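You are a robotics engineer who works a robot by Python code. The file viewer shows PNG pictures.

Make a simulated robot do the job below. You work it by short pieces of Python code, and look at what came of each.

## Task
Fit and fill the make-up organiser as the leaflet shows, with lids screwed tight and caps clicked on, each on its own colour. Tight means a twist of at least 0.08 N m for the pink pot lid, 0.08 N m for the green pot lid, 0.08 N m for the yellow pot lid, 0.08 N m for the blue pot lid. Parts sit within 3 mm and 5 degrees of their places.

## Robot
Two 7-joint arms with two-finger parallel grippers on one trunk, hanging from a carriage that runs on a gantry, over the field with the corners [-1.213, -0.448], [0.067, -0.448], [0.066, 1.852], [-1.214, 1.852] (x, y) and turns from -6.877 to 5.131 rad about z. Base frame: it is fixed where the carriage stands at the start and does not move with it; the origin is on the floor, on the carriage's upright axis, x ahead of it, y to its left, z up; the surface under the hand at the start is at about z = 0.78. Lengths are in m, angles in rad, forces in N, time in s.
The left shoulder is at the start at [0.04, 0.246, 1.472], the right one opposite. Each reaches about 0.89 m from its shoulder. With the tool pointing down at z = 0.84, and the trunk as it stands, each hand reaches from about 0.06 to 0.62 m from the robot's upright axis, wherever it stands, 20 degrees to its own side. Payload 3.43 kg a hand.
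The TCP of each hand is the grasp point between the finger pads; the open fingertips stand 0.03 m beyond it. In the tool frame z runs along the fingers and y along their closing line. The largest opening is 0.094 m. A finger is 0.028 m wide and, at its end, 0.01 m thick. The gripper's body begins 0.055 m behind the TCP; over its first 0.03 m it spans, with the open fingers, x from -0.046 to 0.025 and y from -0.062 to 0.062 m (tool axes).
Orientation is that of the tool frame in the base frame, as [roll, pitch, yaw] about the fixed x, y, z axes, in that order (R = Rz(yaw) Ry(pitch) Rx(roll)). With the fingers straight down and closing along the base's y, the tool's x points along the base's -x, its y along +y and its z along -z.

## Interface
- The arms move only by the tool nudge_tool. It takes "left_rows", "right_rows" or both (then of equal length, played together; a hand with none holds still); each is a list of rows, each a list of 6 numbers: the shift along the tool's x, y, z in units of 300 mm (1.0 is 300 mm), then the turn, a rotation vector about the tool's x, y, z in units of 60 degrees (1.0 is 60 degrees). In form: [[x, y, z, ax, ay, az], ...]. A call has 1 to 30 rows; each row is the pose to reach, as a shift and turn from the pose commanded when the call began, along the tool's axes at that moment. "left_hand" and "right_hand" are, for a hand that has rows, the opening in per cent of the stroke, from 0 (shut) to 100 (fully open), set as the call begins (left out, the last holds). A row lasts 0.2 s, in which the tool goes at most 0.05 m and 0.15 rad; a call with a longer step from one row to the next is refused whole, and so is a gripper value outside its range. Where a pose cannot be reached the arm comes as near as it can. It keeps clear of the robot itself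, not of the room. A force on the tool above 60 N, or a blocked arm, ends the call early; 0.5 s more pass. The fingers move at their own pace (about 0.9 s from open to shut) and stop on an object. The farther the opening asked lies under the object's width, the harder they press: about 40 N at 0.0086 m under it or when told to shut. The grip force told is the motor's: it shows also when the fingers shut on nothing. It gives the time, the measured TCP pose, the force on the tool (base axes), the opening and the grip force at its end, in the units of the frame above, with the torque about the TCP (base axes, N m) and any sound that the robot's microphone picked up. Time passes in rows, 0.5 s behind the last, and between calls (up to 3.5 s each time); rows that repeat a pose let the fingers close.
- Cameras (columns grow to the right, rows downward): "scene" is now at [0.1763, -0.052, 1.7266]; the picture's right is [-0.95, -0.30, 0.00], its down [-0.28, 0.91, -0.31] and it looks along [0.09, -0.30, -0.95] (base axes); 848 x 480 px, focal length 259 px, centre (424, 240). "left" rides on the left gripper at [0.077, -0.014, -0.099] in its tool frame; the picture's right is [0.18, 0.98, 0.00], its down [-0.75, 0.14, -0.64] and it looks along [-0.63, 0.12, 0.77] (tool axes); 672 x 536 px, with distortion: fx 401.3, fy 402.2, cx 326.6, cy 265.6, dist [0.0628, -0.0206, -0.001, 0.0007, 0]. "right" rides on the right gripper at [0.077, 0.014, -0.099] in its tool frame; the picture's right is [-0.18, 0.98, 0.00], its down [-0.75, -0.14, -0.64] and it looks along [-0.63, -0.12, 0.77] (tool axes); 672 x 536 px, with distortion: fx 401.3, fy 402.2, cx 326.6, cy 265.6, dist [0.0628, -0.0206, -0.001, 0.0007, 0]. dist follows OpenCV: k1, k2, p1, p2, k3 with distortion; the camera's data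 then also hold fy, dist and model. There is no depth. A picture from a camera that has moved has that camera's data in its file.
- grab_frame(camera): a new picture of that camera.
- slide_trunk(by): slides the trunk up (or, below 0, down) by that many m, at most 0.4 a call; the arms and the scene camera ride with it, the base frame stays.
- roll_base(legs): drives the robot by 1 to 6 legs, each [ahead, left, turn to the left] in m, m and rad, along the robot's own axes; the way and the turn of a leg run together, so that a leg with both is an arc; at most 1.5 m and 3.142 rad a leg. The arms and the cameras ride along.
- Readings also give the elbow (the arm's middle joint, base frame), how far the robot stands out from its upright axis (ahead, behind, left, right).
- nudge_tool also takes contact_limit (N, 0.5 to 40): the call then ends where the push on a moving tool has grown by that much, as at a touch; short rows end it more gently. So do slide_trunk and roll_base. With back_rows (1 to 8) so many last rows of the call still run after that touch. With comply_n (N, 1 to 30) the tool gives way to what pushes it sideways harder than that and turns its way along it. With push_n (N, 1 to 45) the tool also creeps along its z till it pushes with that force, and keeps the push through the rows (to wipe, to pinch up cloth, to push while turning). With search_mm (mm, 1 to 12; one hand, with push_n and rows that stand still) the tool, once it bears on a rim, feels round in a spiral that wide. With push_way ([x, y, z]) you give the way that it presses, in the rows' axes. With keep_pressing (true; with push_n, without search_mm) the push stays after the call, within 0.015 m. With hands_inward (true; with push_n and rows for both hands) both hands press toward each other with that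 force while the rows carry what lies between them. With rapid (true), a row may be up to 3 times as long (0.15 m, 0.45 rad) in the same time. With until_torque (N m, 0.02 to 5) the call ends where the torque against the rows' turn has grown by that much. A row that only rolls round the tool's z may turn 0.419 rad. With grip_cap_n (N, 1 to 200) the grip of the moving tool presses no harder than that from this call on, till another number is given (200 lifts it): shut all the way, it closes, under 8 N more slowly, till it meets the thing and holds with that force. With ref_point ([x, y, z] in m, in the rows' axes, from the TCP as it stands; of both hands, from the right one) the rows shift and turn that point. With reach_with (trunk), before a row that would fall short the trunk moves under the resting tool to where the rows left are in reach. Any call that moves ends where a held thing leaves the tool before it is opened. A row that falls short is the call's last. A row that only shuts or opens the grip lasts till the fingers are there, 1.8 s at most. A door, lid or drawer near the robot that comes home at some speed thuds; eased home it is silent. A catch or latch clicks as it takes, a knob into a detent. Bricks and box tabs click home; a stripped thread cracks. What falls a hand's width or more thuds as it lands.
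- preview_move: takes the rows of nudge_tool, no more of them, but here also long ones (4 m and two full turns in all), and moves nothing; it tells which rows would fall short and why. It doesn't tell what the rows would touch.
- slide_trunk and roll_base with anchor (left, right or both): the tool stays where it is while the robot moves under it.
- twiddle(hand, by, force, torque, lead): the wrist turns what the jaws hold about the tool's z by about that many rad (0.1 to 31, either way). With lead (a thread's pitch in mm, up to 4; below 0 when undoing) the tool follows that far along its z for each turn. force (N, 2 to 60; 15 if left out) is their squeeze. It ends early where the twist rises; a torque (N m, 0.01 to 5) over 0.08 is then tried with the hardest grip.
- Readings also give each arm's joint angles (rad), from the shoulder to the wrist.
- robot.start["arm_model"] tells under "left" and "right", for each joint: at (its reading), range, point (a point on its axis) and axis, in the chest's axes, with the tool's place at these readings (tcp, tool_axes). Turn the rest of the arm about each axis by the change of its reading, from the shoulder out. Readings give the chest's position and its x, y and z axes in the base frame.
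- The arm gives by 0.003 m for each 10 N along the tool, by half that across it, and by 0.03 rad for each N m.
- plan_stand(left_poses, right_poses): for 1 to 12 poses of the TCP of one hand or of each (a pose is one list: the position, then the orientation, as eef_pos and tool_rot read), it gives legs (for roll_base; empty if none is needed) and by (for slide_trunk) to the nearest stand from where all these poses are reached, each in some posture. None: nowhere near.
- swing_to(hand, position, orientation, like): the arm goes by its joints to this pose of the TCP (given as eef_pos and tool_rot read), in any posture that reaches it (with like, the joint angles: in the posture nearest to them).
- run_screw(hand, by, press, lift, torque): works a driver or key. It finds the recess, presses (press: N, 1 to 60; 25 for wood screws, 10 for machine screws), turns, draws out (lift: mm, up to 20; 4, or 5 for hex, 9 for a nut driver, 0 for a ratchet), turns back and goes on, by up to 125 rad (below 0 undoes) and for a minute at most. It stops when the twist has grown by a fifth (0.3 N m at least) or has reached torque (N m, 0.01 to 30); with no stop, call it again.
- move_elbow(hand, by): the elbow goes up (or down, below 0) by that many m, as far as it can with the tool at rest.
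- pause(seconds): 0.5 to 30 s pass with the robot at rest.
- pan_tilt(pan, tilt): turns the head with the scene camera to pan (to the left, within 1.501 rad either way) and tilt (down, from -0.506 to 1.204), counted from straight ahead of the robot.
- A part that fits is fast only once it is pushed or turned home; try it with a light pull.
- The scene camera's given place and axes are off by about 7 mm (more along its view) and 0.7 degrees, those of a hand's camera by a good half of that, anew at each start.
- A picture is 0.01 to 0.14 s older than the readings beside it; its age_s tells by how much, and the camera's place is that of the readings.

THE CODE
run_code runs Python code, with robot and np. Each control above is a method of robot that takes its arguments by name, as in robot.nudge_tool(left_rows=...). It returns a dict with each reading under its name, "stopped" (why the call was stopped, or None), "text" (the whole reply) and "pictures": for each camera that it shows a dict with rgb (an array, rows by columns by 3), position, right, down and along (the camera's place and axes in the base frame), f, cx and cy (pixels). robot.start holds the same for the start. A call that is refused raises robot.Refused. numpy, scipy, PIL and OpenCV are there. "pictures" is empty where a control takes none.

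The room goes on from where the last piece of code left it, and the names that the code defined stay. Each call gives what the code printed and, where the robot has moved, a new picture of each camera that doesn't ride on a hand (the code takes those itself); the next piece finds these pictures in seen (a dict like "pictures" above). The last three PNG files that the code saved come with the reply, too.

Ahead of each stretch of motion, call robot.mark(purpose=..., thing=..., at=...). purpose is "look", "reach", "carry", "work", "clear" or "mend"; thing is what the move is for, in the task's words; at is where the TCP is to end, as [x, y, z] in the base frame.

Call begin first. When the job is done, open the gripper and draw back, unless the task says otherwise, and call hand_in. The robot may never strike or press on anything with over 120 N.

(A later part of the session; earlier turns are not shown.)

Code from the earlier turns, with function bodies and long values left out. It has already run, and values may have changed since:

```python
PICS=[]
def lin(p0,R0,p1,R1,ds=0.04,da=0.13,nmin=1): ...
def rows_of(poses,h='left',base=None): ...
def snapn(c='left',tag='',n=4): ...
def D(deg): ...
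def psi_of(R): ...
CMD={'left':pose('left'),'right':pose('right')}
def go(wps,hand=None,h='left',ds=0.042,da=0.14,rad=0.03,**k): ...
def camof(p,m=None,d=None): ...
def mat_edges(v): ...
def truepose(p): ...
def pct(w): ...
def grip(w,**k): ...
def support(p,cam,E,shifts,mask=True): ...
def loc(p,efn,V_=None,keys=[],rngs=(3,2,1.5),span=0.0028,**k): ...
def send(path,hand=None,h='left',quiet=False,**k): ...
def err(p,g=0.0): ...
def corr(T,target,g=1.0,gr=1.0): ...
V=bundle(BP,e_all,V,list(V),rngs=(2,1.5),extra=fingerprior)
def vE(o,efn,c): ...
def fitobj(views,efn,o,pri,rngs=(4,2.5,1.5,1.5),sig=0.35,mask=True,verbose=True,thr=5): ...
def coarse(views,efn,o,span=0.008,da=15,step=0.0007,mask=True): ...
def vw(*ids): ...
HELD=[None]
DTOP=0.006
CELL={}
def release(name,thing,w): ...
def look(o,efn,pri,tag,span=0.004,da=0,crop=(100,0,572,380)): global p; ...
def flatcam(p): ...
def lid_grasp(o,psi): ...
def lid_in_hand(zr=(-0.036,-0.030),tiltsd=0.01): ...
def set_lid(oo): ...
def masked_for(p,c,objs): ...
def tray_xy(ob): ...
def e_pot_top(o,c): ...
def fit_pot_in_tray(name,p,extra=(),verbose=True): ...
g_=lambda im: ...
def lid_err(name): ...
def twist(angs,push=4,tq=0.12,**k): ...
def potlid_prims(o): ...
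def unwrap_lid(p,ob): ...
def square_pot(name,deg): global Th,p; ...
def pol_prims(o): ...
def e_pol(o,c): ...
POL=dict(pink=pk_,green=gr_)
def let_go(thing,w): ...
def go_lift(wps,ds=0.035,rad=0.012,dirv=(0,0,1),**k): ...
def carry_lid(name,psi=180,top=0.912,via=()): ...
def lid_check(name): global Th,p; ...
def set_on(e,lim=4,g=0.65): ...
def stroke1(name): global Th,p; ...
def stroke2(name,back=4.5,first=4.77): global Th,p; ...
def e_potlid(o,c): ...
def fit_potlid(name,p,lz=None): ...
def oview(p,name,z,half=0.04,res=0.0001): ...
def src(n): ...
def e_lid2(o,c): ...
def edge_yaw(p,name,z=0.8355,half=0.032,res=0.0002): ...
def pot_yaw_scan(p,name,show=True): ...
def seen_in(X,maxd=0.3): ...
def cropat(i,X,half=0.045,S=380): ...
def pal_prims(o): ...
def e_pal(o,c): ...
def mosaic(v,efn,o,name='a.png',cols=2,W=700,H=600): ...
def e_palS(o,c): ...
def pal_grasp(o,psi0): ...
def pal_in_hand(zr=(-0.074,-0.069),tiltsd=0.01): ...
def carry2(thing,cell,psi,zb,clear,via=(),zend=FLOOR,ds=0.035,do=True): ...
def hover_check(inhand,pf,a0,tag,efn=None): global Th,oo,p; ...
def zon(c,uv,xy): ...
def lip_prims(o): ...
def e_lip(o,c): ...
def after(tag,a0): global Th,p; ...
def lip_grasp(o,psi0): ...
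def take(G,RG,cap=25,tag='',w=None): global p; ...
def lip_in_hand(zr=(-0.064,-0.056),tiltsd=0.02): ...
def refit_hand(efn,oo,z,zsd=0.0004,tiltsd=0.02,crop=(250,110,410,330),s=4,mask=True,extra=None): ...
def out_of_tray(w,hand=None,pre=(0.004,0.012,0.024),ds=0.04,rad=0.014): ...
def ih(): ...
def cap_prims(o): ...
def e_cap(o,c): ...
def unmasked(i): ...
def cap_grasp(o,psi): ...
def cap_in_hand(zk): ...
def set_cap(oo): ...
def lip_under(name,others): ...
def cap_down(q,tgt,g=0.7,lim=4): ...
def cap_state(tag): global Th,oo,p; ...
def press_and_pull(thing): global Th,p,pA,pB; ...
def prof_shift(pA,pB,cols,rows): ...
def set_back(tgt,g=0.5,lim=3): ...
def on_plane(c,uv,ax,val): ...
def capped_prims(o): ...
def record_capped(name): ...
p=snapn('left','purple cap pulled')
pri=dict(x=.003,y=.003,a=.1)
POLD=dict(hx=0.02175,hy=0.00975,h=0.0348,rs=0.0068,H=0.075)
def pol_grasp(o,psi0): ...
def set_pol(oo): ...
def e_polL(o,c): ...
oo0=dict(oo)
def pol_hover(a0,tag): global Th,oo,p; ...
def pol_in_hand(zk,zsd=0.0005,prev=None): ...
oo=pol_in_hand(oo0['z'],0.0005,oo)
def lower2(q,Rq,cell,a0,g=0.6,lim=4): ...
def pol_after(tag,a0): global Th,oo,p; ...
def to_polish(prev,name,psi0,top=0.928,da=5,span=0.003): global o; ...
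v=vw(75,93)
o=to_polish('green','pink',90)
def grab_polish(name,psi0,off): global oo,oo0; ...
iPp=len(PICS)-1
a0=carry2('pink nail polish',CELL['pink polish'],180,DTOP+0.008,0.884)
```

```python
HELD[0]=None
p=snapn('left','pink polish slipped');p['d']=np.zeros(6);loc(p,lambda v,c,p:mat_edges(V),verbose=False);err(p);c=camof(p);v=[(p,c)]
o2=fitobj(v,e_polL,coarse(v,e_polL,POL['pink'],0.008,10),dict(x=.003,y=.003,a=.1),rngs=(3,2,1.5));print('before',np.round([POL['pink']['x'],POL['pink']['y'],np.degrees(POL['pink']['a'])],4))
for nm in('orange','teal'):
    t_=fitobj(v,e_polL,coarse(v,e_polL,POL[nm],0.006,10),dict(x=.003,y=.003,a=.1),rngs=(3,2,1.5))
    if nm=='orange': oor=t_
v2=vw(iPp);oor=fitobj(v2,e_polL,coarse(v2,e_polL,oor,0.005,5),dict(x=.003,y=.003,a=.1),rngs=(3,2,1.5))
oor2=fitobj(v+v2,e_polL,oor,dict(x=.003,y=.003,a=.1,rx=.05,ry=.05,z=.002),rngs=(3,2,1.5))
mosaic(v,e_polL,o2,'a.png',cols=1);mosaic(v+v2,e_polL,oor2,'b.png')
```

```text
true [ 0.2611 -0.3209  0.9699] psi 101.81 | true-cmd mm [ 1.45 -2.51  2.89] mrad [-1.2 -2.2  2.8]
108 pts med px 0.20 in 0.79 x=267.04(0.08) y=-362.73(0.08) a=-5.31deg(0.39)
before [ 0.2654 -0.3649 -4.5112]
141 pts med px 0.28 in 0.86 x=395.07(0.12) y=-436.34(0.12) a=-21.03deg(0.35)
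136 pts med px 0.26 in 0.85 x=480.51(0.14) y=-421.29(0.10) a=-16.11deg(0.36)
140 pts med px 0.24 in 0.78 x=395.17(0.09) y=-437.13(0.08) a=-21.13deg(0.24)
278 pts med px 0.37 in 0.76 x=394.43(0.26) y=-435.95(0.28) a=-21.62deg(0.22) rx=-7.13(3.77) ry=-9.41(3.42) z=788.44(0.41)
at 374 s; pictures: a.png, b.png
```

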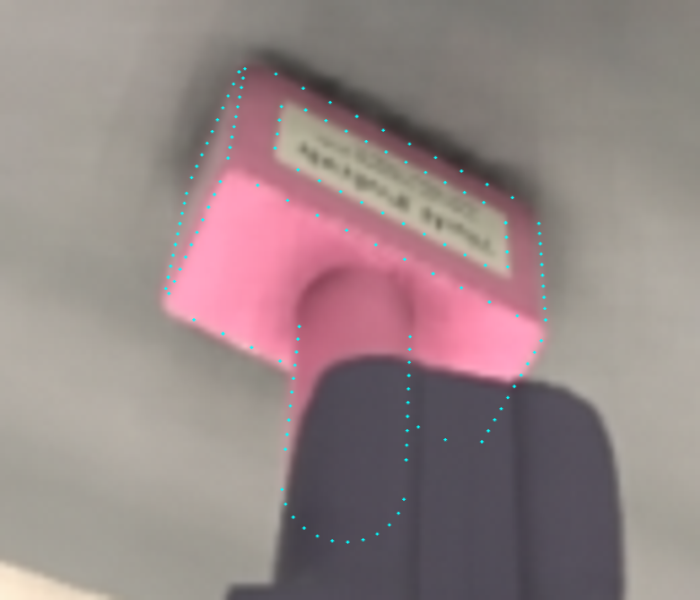

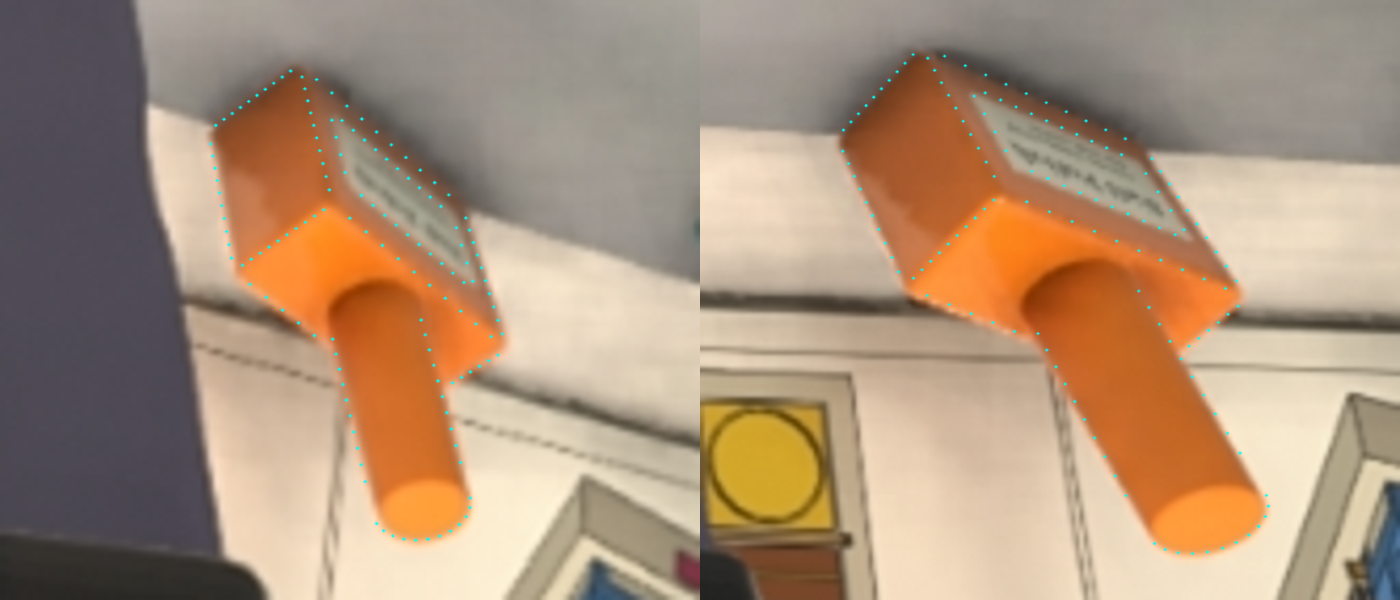

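```python
POL['orange'].update(x=0.3948,y=-0.4364,a=np.radians(-21.3))
o=dict(POL['pink'],x=0.2662,y=-0.3638,a=np.radians(-5));G,RG=pol_grasp(o,90)
robot.mark(purpose='mend',thing='pink nail polish',at=G.tolist())
go([(G+[0,0,0.07],RG),(G+[0,0,0.031],RG)],hand=pct(0.024),ds=0.02,rad=0.016,grip_cap_n=200)
o=look(o,e_polL,dict(x=.002,y=.002,a=.05,z=.0005),'at pink polish 2',span=0.004,da=5)
```

```text
t 376.2 p [ 0.2672 -0.3619  0.9012] psi 85.08 F [-1.4, 0.0, -0.5] M [-0.02, -0.02, 0.02] w 0.024 gf 0.0 q [-0.023, 0.365, -0.25, 1.417, -0.925, -1.14, 1.201]
   meas-cmd mm [1.   1.9  0.56] mrad [-3.6 -7.3  1.5] chest z 1.5435
true [ 0.2677 -0.362   0.9007] psi 85.13 | true-cmd mm [1.48 1.84 0.07] mrad [-2.5 -7.2  2.3]
119 pts med px 0.23 in 0.76 x=266.61(0.05) y=-362.13(0.12) a=-5.49deg(0.31) z=787.48(0.29)
at 376 s; pictures: scene, a.png
```

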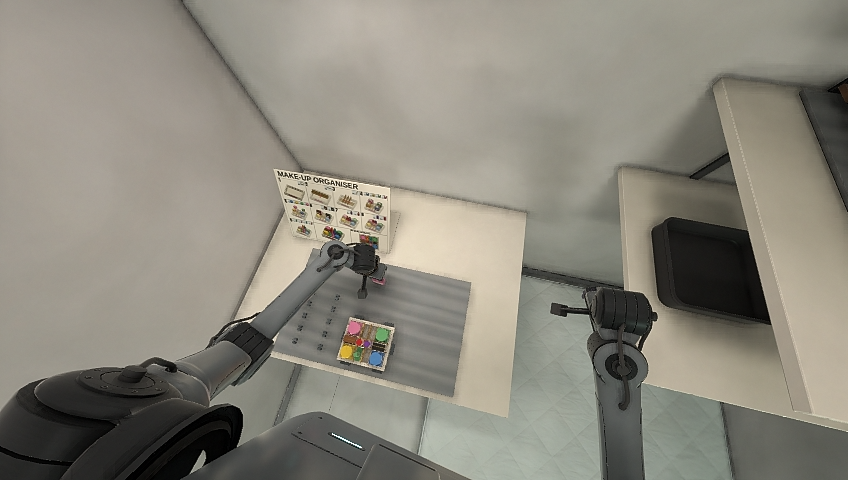

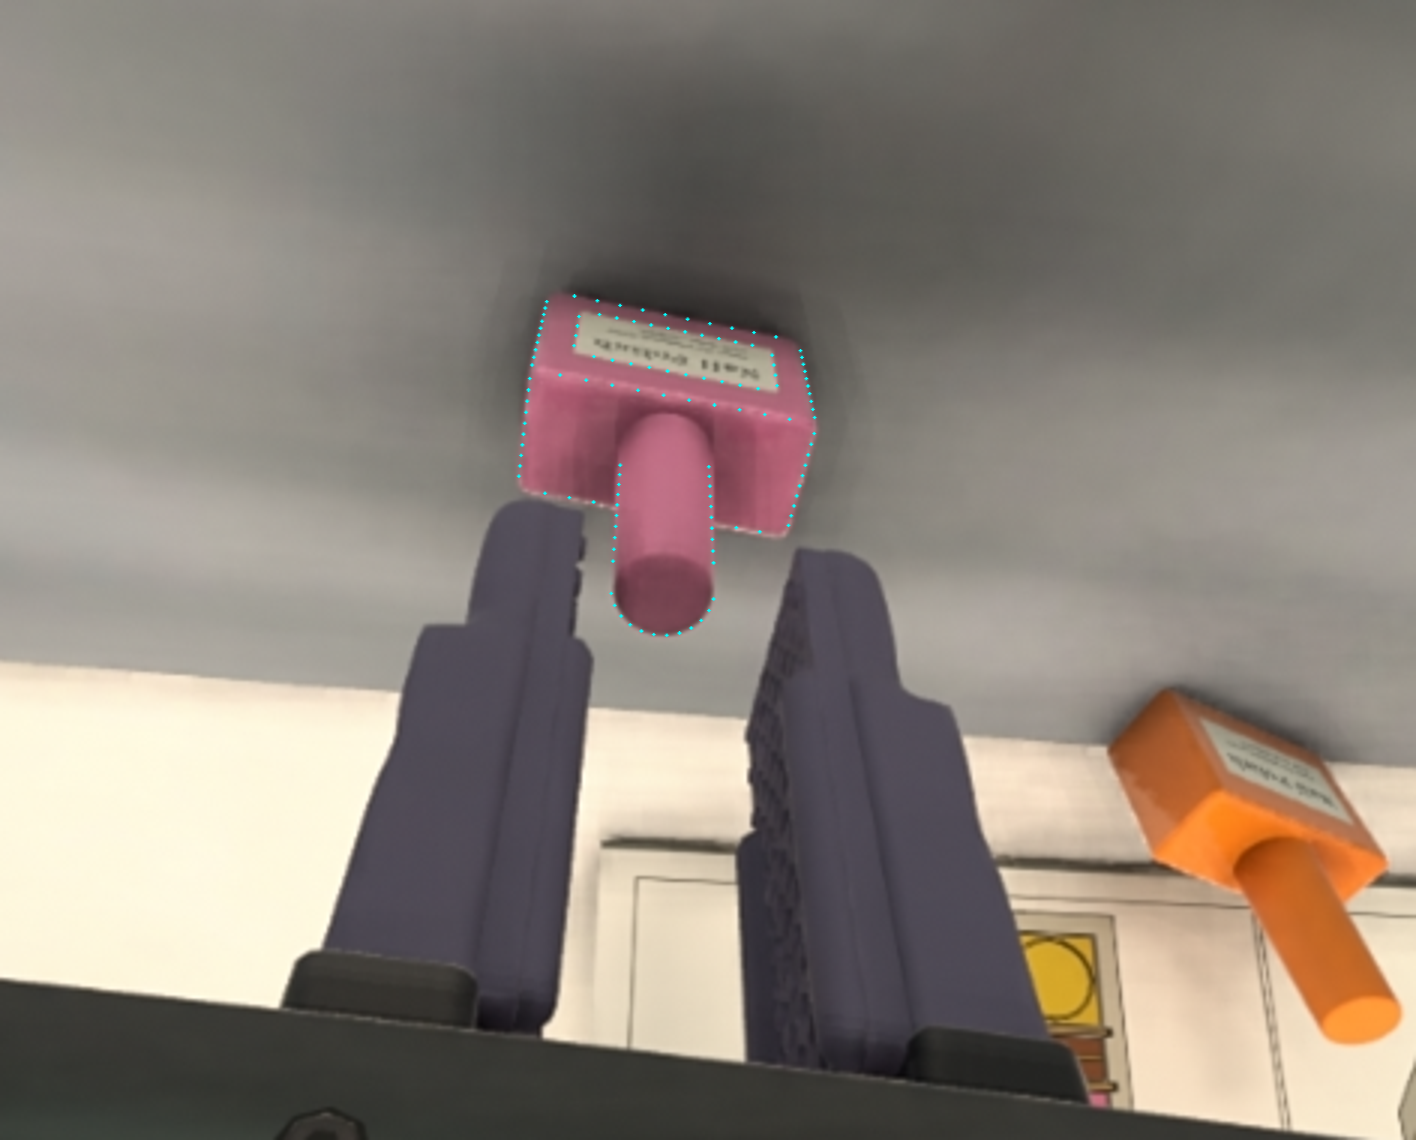

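```python
def take(G,RG,cap=None,tag='',w=None,wg=0.0065):
    global p
    send(lin(*CMD['left'],*corr(truepose(p),(G,RG),0.7,0.5),ds=0.010),hand=None if w is None else pct(w),quiet=True)
    grip(wg,grip_cap_n=200);p=snapn('left','holding '+tag);p['d']=np.zeros(6)
grab_polish('pink',90,0.0012)
```

```text
t 378.2 p [ 0.2655 -0.3645  0.87  ] psi 84.74 F [1.0, -0.6, 0.0] M [0.01, 0.01, 0.06] w 0.013 gf 27.0 q [0.016, 0.38, -0.344, 1.306, -0.789, -1.051, 1.122]
   meas-cmd mm [-0.24 -0.21  0.07] mrad [-3.  -5.2  0.3] chest z 1.5435
expected in hand [  2.5   -0.18 -82.57]
[(788, np.float64(89.7)), (788, np.float64(89.7)), (788, np.float64(89.7)), (788, np.float64(89.7)), (735, np.float64(92.0))]
92 pts med px 0.21 in 0.87 x=1.56(0.12) y=-0.12(0.09) z=-82.39(0.32) ry=-0.47(3.03) rx=1.15(2.99) a=89.70deg(0.27)
at 378 s; pictures: scene, b.png
```

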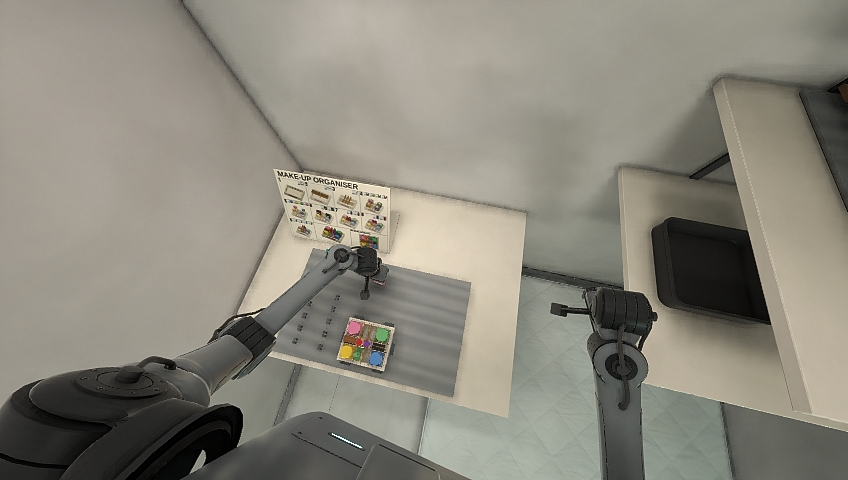

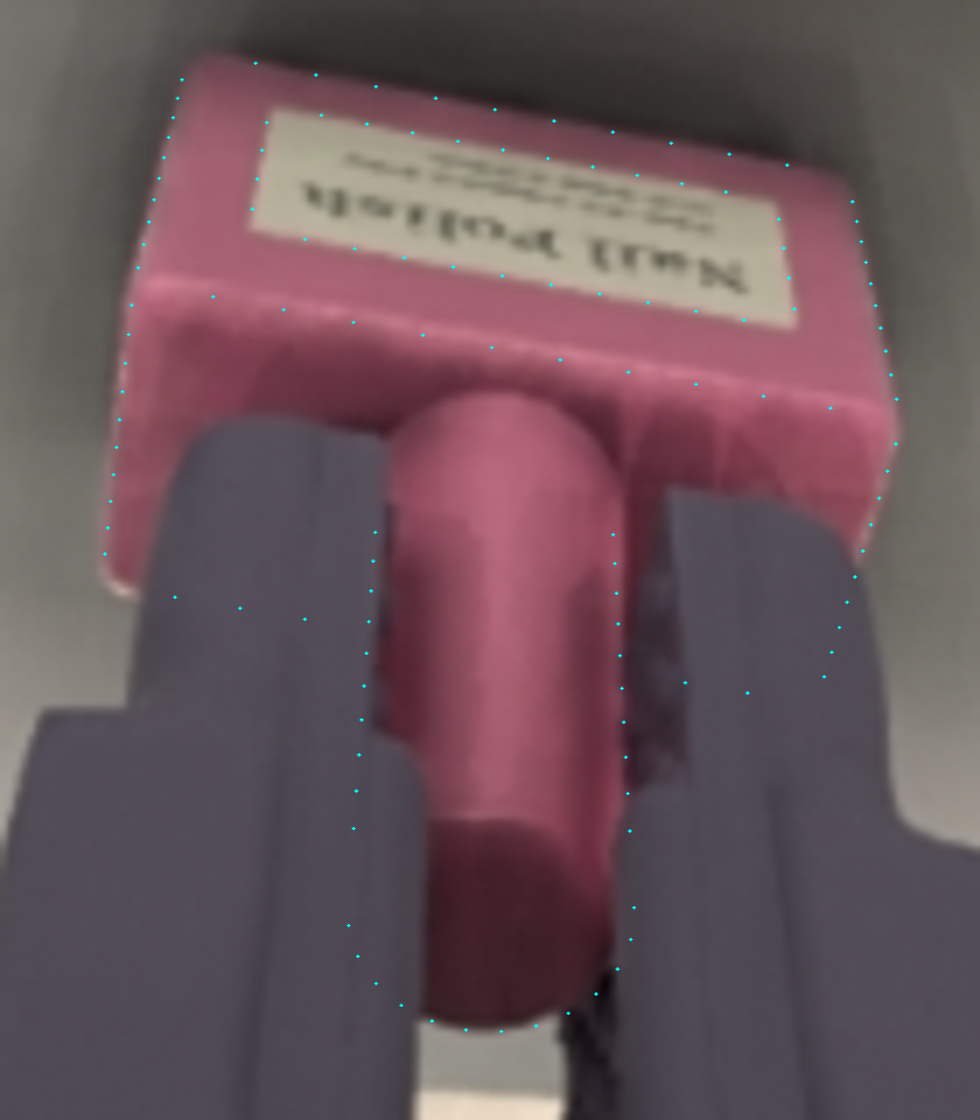

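```python
a0=carry2('pink nail polish',CELL['pink polish'],180,DTOP+0.008,0.884)
q,Rq=pol_hover(a0,'pink polish hover 2')
```

```text
every row is in reach top 0.9663877520435511
t 382.7 p [ 0.2346 -0.0988  0.9146] psi -179.74 F [-0.1, 1.0, -0.5] M [-0.01, 0.0, 0.01] w 0.013 gf 26.8 q [-0.719, 0.464, -0.497, 1.944, 0.037, -1.115, 2.342]
   meas-cmd mm [-0.38  0.08  0.73] mrad [ 4.   0.5 -2.1] chest z 1.5436
[(521, np.float64(86.5)), (563, np.float64(89.4)), (568, np.float64(89.6)), (561, np.float64(90.1)), (532, np.float64(94.6))]
74 pts med px 0.21 in 0.89 x=1.68(0.14) y=-0.10(0.11) z=-82.49(0.36) ry=-4.22(3.98) rx=-6.59(3.34) a=89.72deg(0.39)
true [ 0.2341 -0.0991  0.9147] psi -179.75 | true-cmd mm [-0.89 -0.26  0.81] mrad [ 3.7  0.2 -2.3]
obj in tray mm [-13.83  37.94  14.7 ] mrad [ 7.6  3.9 -2. ]  n 69 d [-0.7 -0.4  0.   0.   0.4  0.4]
at 383 s; pictures: scene, b.png, a.png
```

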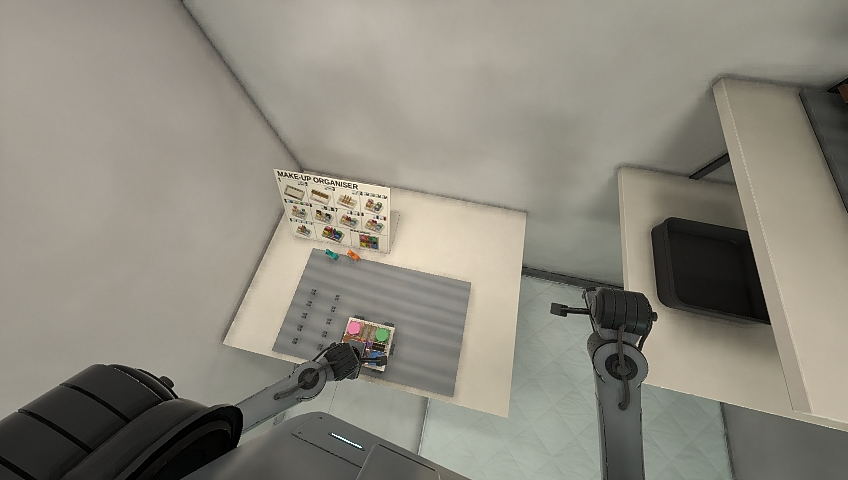

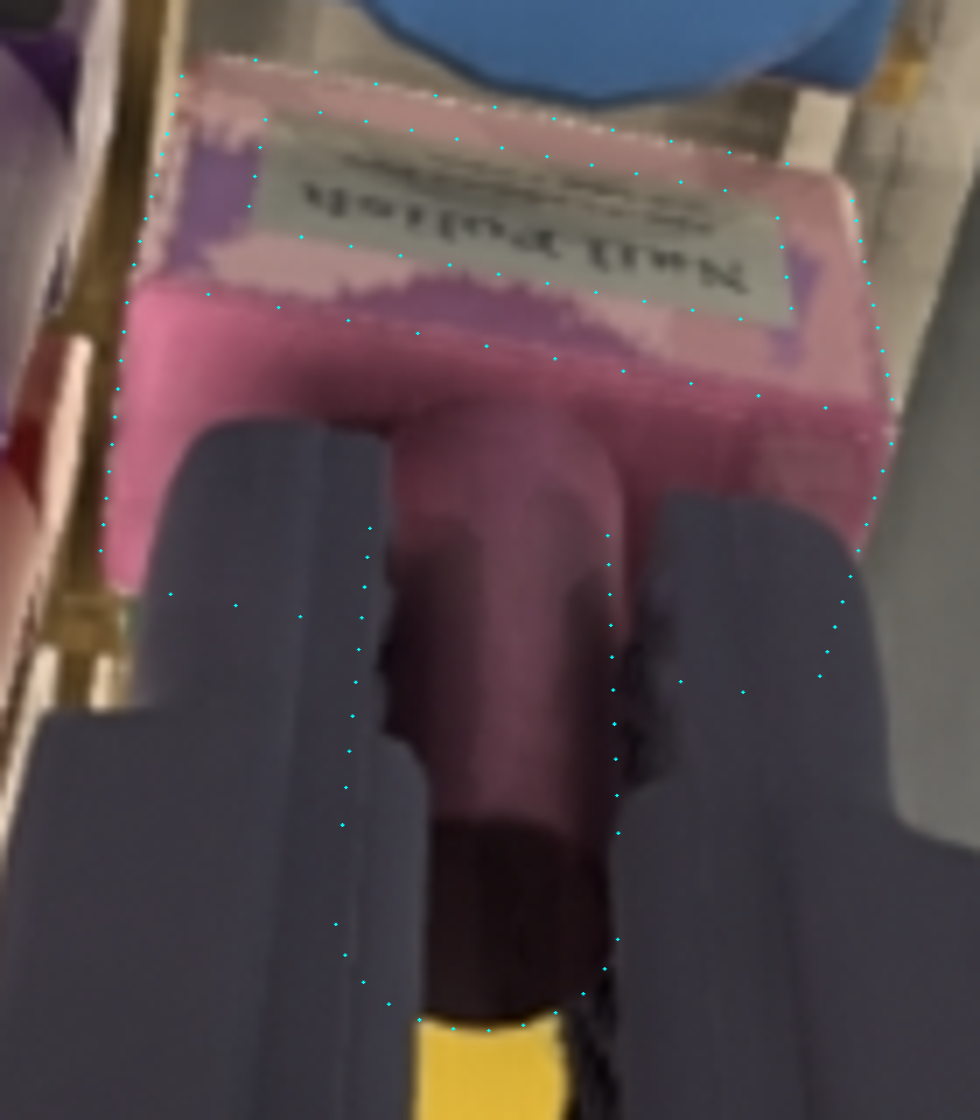

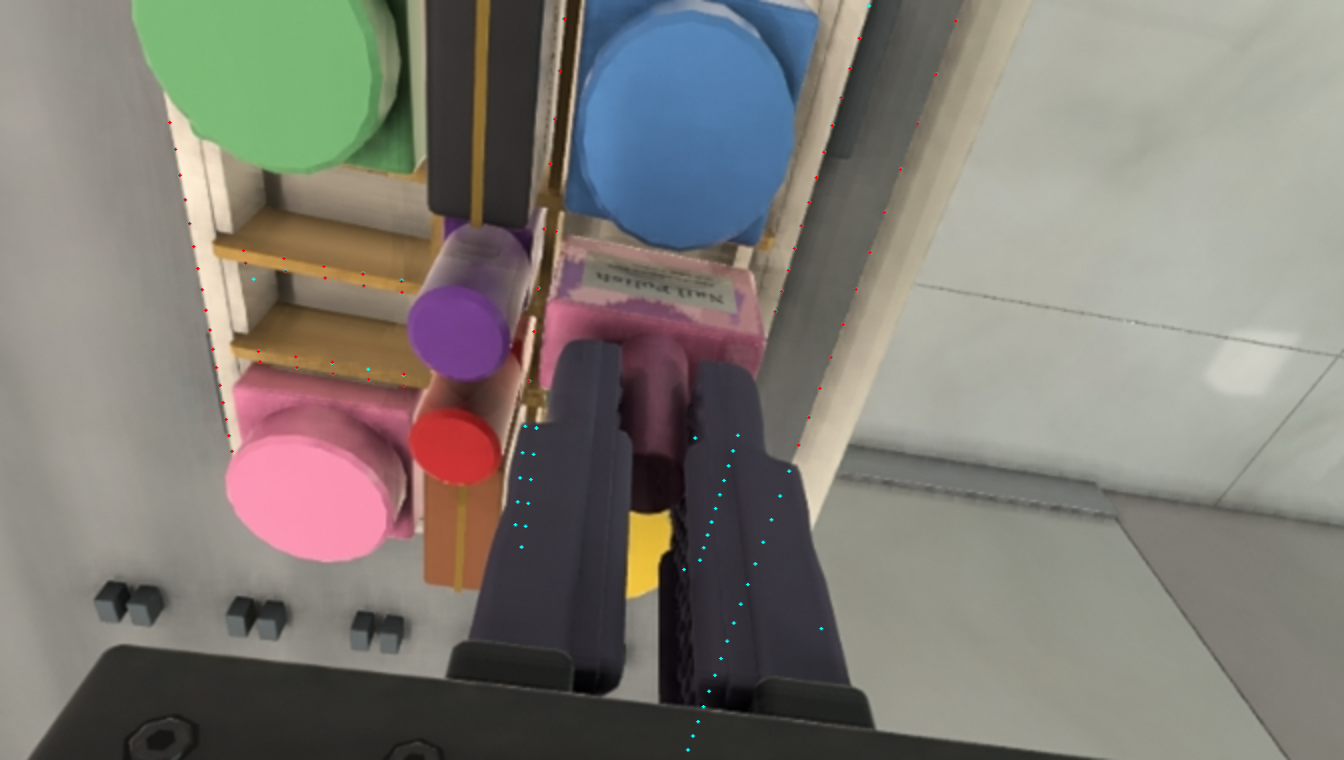

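```python
r=lower2(q,Rq,CELL['pink polish'],a0,g=0.7);q,Rq=pol_after('pink polish in',a0)
```

```text
t 386.1 p [ 0.2352 -0.0979  0.8787] psi -179.74 F [-1.2, 0.2, -0.2] M [-0.04, -0.01, -0.01] w 0.013 gf 27.1 q [-0.665, 0.433, -0.515, 1.81, 0.026, -1.038, 2.346]
   >> ["stopped in row 14 (left hand): the force on the tool changed by as much as was asked; the commanded pose now lies on the row's line, as far along as the tool got"]
   meas-cmd mm [-0.51  1.01  0.09] mrad [ 4.  -1.5 -3.1] chest z 1.5425
true [ 0.235  -0.099   0.8786] psi -179.74 | true-cmd mm [-0.69 -0.07  0.01] mrad [ 4.3 -0.5 -3.2]
obj in tray [-12.85  38.14 -21.35] [ 8.2  3.2 -1.9]
at 386 s; pictures: scene, a.png
```

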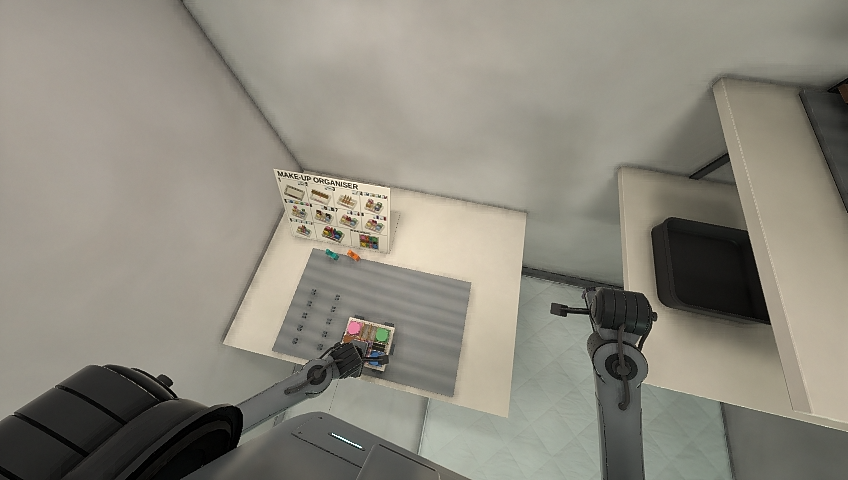

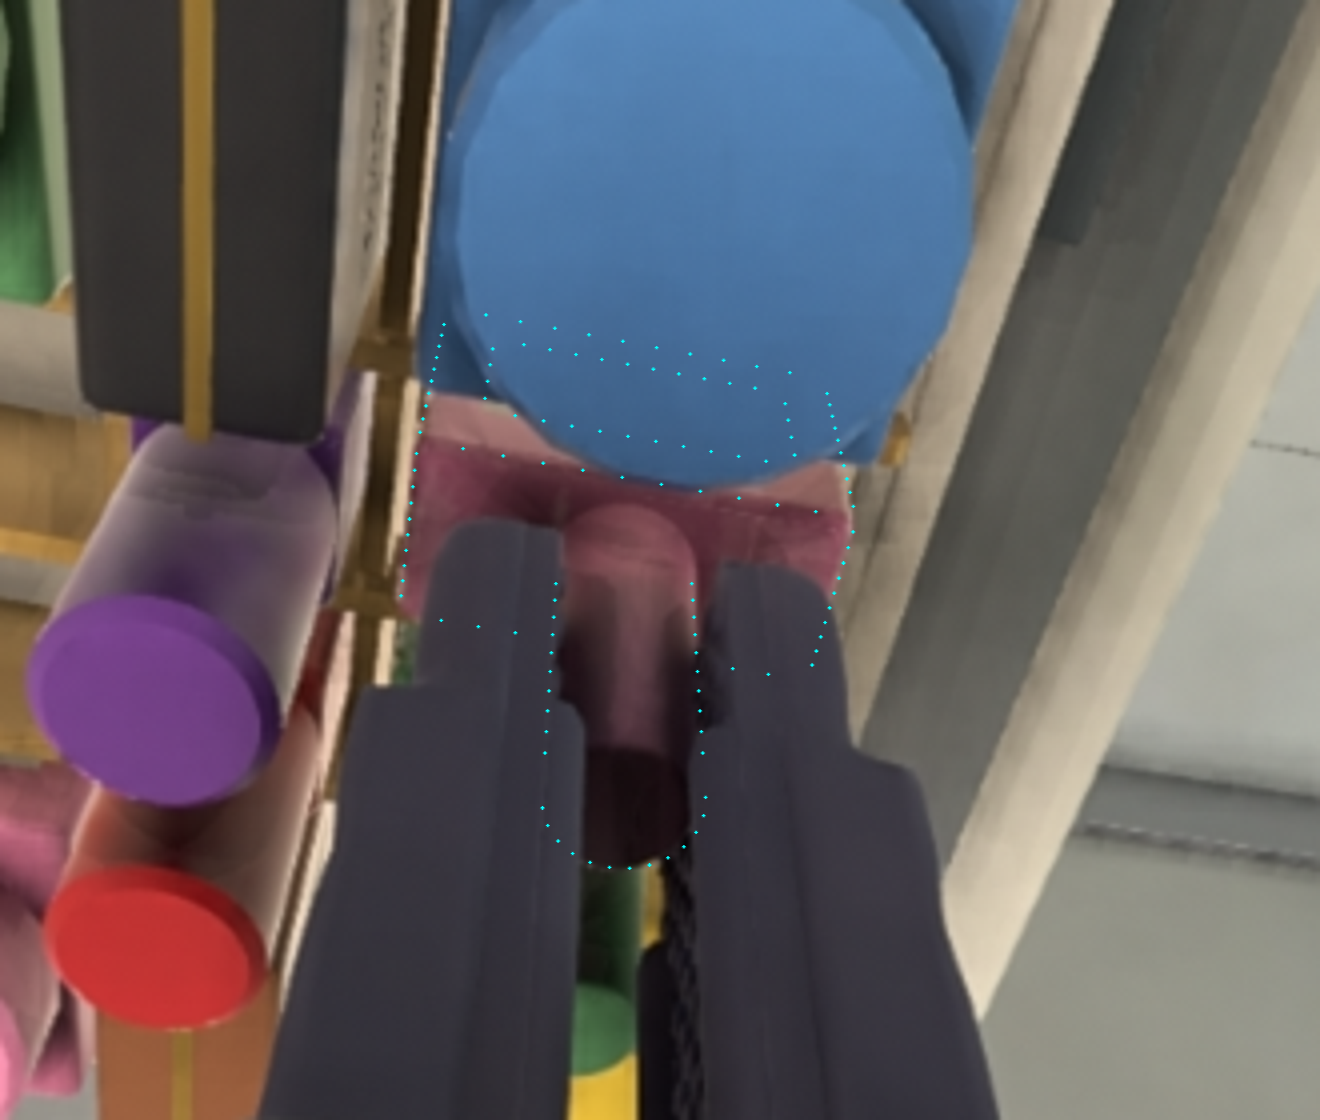

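```python
o=to_polish('pink','orange',70,top=0.928)
```

```text
[ 0.3948 -0.4364  0.8695] 68.7
every row is in reach
t 391.3 p [ 0.3941 -0.4379  0.8977] psi 68.81 F [0.1, -0.4, 0.3] M [0.04, -0.01, 0.0] w 0.0216 gf 0.0 q [0.241, 0.595, -0.382, 1.063, -1.011, -0.791, 0.911]
   meas-cmd mm [-0.7  -1.5  -2.85] mrad [-0.6  4.1  2. ] chest z 1.5449
true [ 0.3947 -0.4371  0.8984] psi 68.84 | true-cmd mm [-0.06 -0.73 -2.2 ] mrad [0.5 2.6 2.5]
122 pts med px 0.25 in 0.83 x=393.53(0.05) y=-436.79(0.12) a=-20.19deg(0.29) z=786.99(0.27)
at 391 s; pictures: scene, a.png
```

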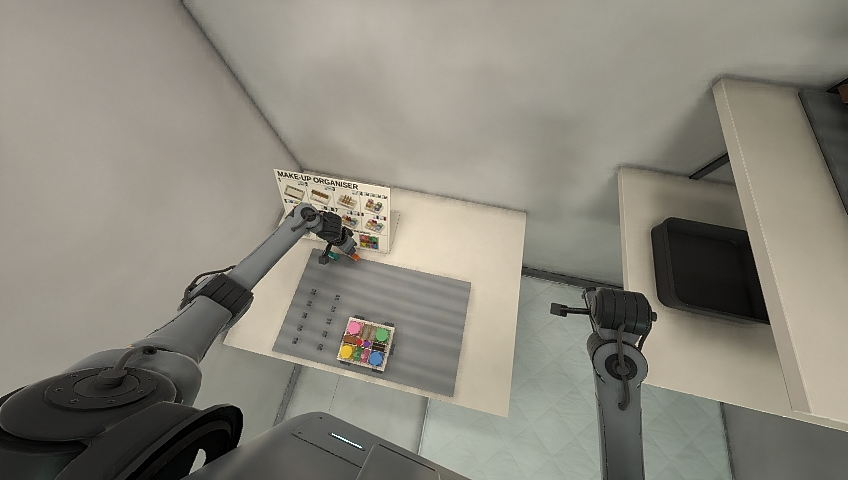

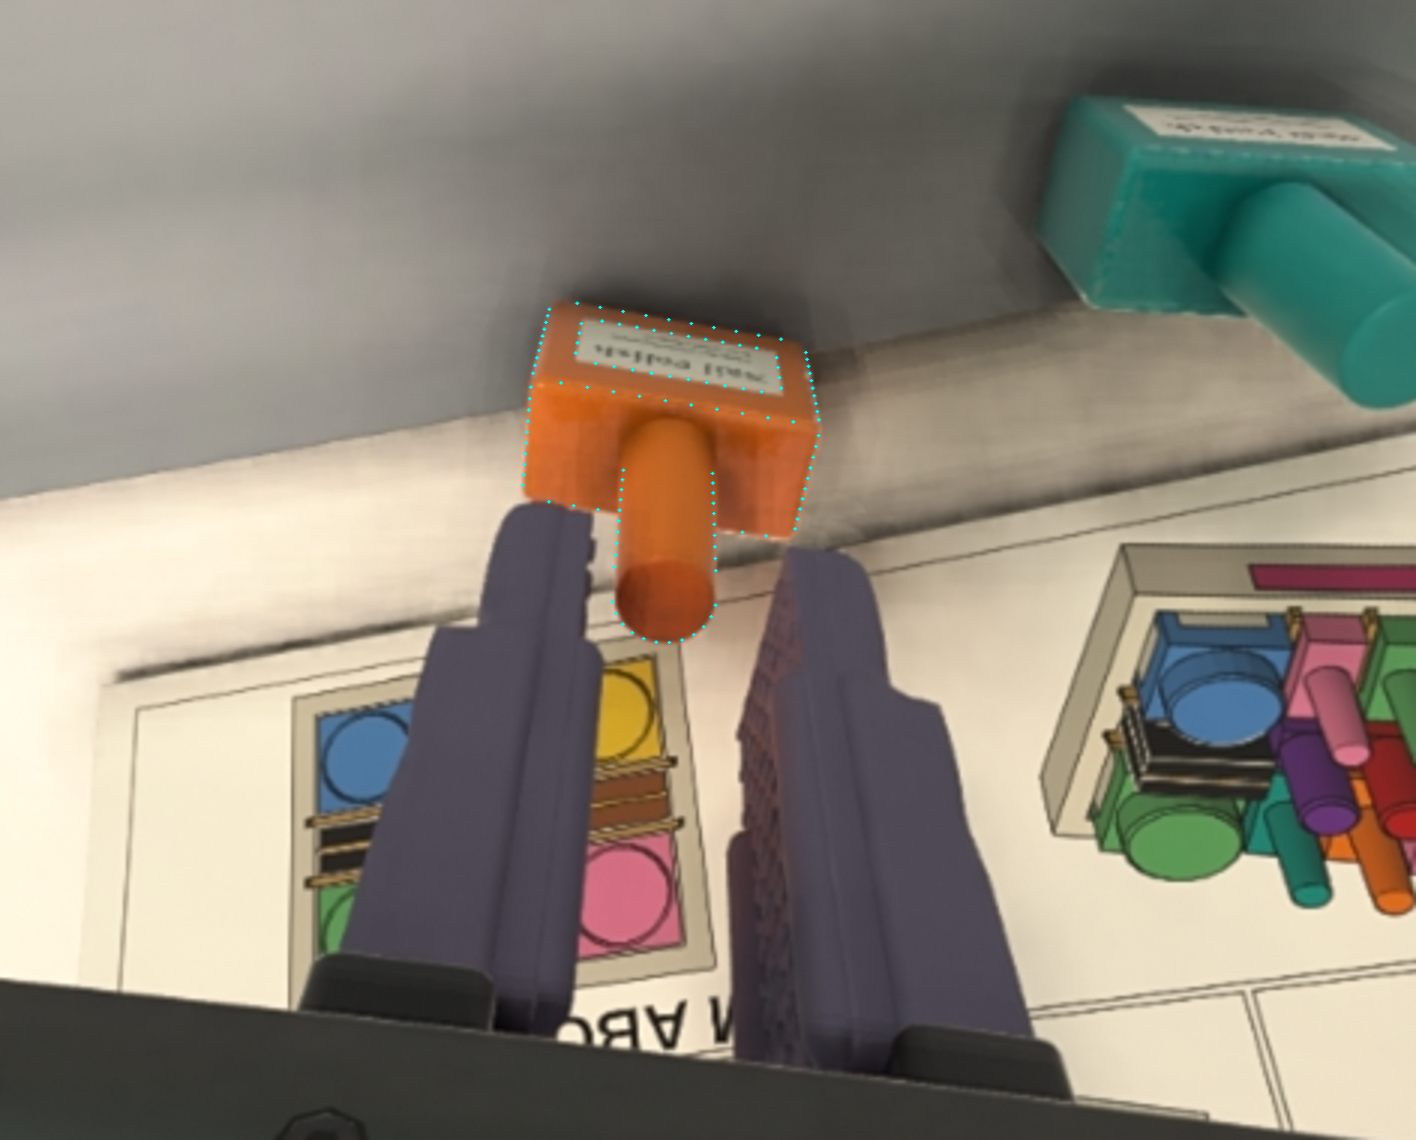

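```python
_take=take
def take(G,RG,cap=None,tag='',w=0.027,wg=0.0065): return _take(G,RG,cap,tag,w,wg)
grab_polish('orange',70,-0.0010)
```

```text
t 393.6 p [ 0.3932 -0.4352  0.87  ] psi 69.16 F [-1.2, 0.0, -0.3] M [-0.01, -0.02, 0.0] w 0.013 gf 23.9 q [0.271, 0.557, -0.431, 0.944, -0.904, -0.754, 0.824]
   meas-cmd mm [-0.98  0.49 -1.13] mrad [ 6.3 -5.5 -1.1] chest z 1.5449
expected in hand [ -1.53   0.31 -83.11]
[(815, np.float64(90.8)), (815, np.float64(90.8)), (815, np.float64(90.8)), (815, np.float64(90.9)), (798, np.float64(92.3))]
95 pts med px 0.19 in 0.92 x=-1.23(0.12) y=0.40(0.09) z=-82.72(0.31) ry=-1.29(3.07) rx=3.73(2.21) a=90.81deg(0.31)
at 394 s; pictures: scene, b.png
```

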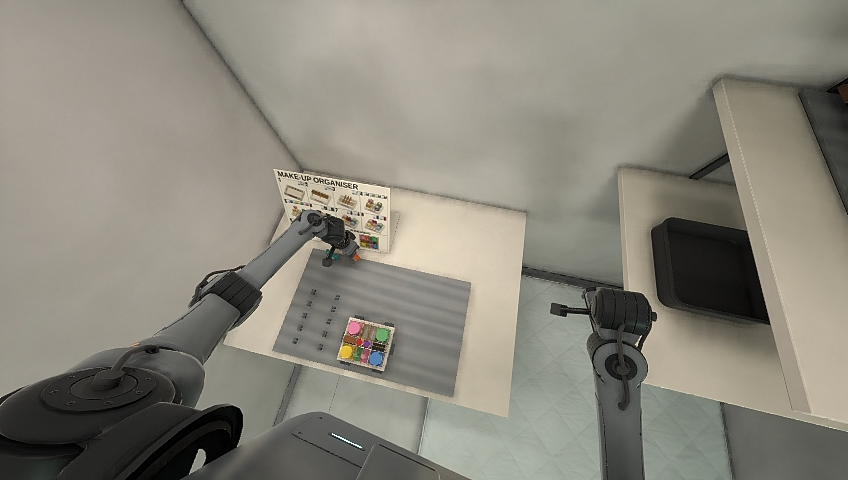

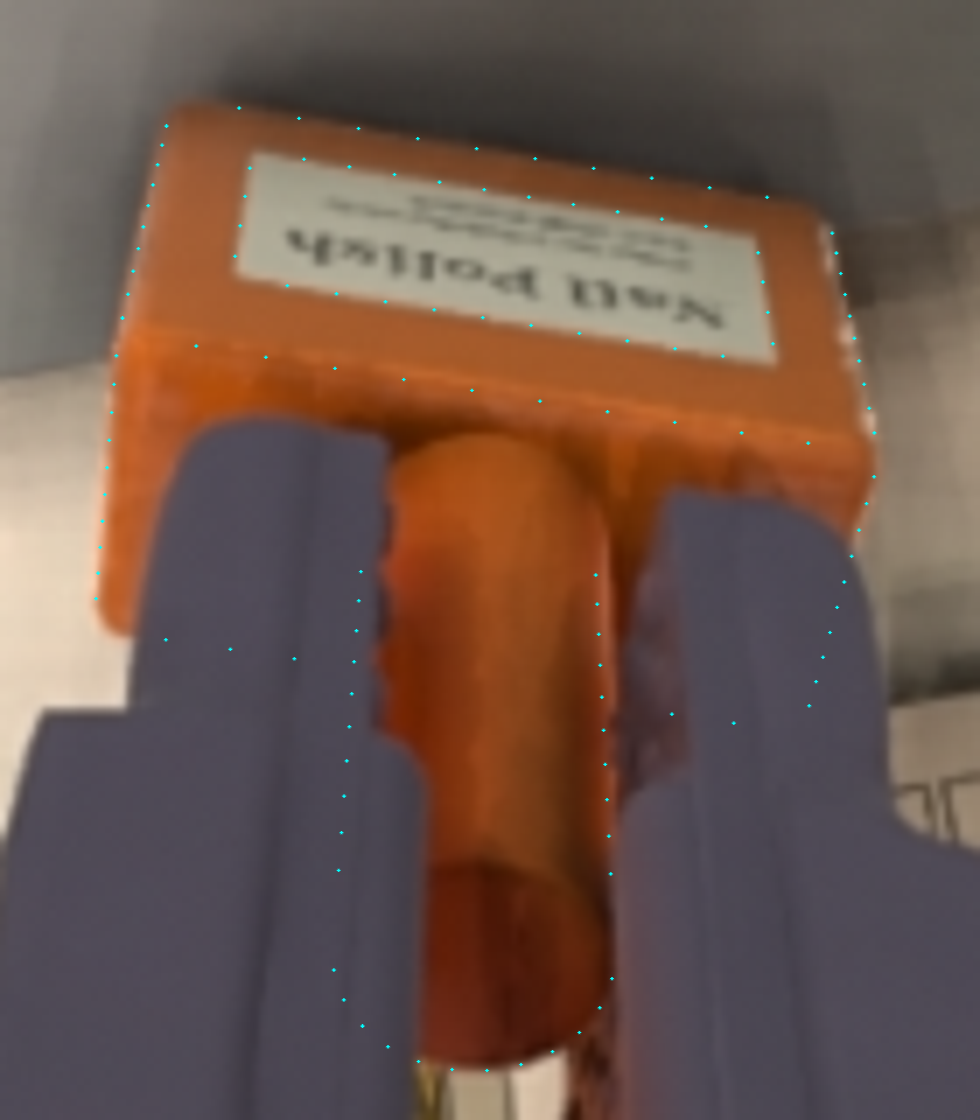

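```python
a0=carry2('orange nail polish',CELL['orange polish'],180,DTOP+0.008,0.878)
q,Rq=pol_hover(a0,'orange polish hover')
```

```text
every row is in reach top 0.9607201044522741
t 398.5 p [ 0.2589 -0.1746  0.9137] psi 179.16 F [0.3, -1.4, -0.2] M [-0.01, -0.02, 0.0] w 0.013 gf 23.7 q [-0.588, 0.415, -0.286, 1.887, -0.431, -1.169, 2.564]
   meas-cmd mm [ 0.75 -0.07 -0.5 ] mrad [ 0.7 -2.7 -1.9] chest z 1.5439
[(646, np.float64(89.4)), (651, np.float64(90.5)), (645, np.float64(91.1)), (646, np.float64(91.3)), (646, np.float64(91.4))]
86 pts med px 0.22 in 0.85 x=-1.30(0.14) y=0.31(0.10) z=-82.66(0.36) ry=1.45(3.88) rx=2.80(2.85) a=90.62deg(0.36)
true [ 0.2581 -0.1745  0.9142] psi 179.19 | true-cmd mm [-0.02  0.04 -0.03] mrad [ 1.7 -2.6 -1.4]
obj in tray mm [ 13.35 -37.93  14.03] mrad [ 2.1 -5.3 -4.7]  n 76 d [-0.4  0.2  0.4  0.6 -0.4  1.3]
at 398 s; pictures: scene, b.png, a.png
```

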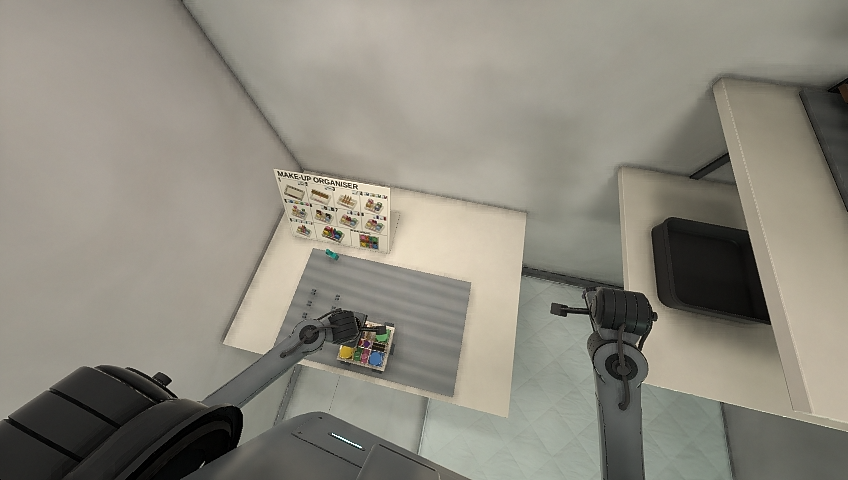

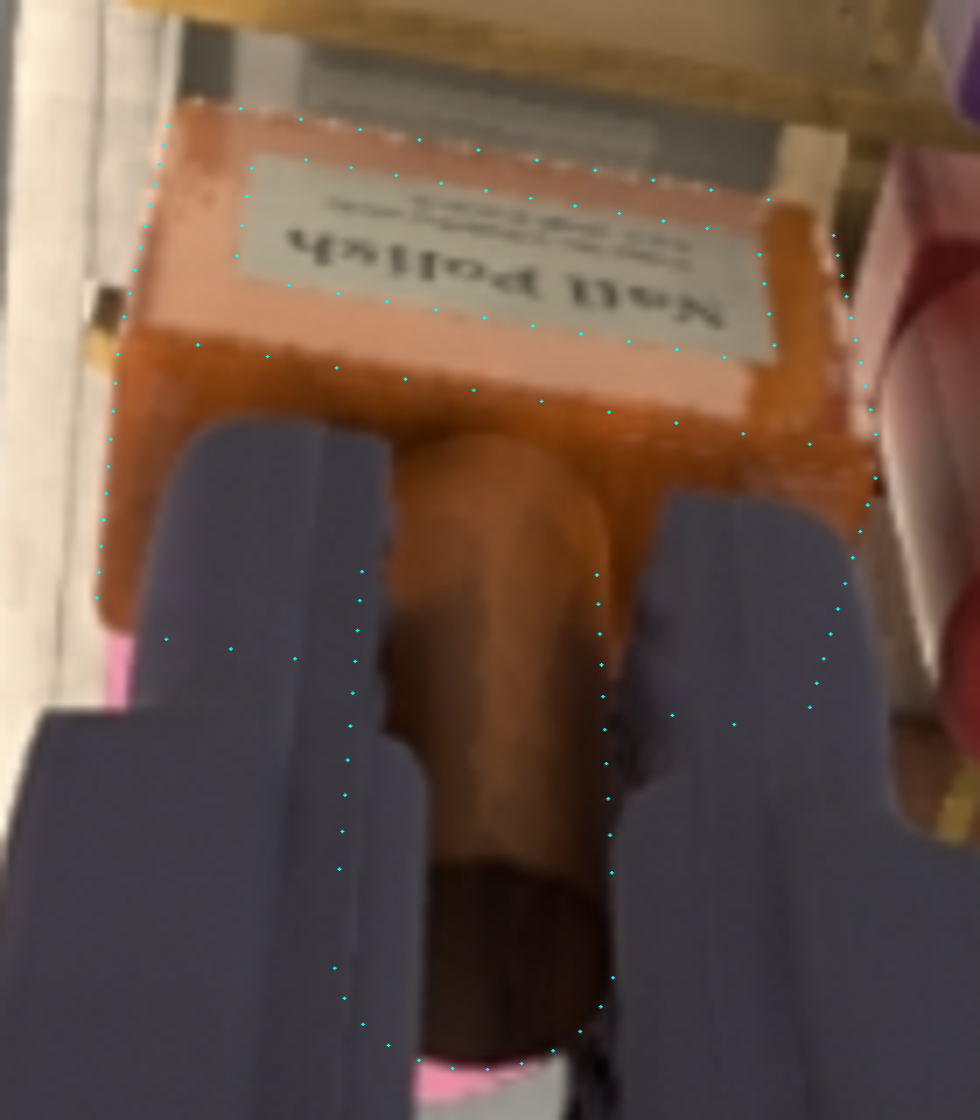

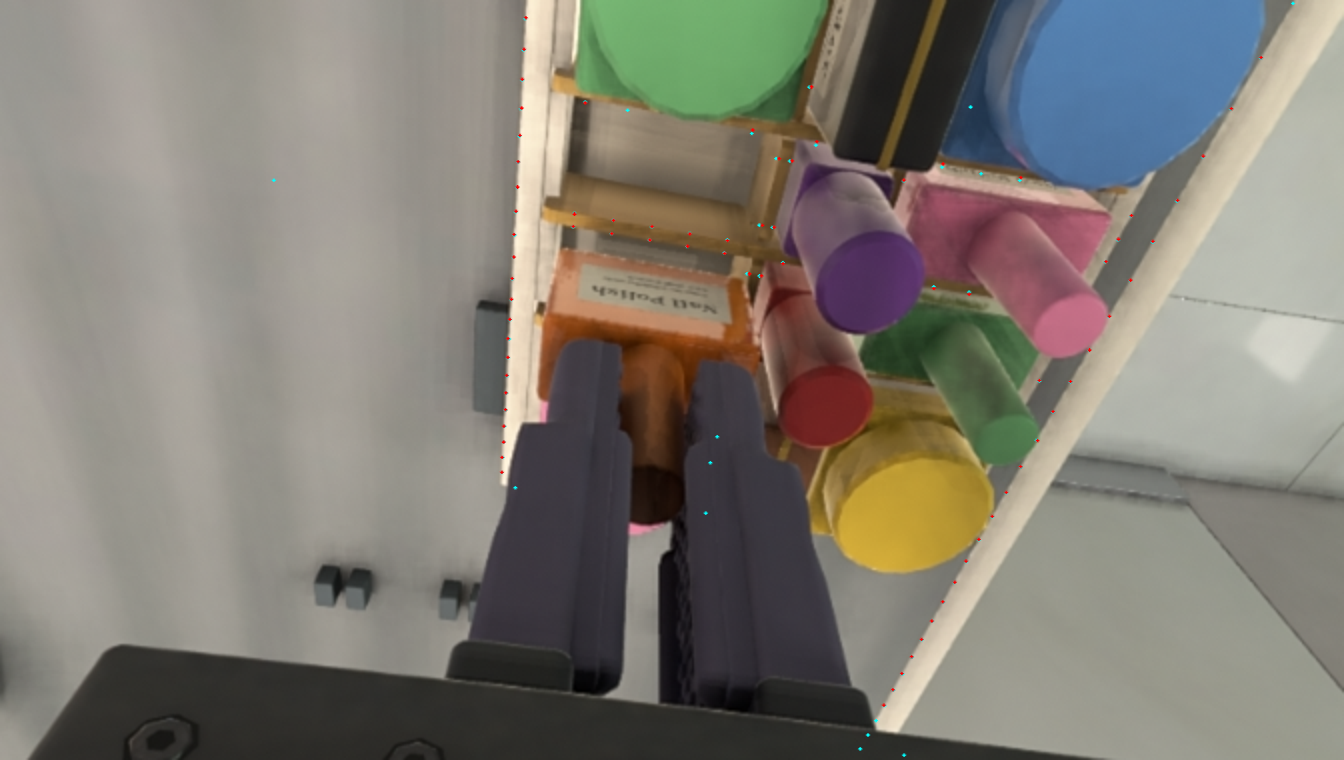

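```python
r=lower2(q,Rq,CELL['orange polish'],a0,g=0.6);q,Rq=pol_after('orange polish in',a0)
```

```text
t 401.9 p [ 0.257  -0.1757  0.8785] psi 179.16 F [0.5, -0.1, -0.5] M [0.07, 0.0, -0.02] w 0.013 gf 23.9 q [-0.527, 0.424, -0.361, 1.756, -0.337, -1.087, 2.519]
   >> ["stopped in row 15 (left hand): the force on the tool changed by as much as was asked; the commanded pose now lies on the row's line, as far along as the tool got"]
   meas-cmd mm [-0.99 -1.01  0.  ] mrad [ 1.7 -2.7 -4.3] chest z 1.5439
true [ 0.2569 -0.175   0.8781] psi 179.23 | true-cmd mm [-1.08 -0.33 -0.4 ] mrad [ 2.  -2.4 -3.1]
obj in tray [ 12.14 -38.43 -22.04] [ 2.4 -5.2 -4. ]
at 402 s; pictures: scene, a.png
```

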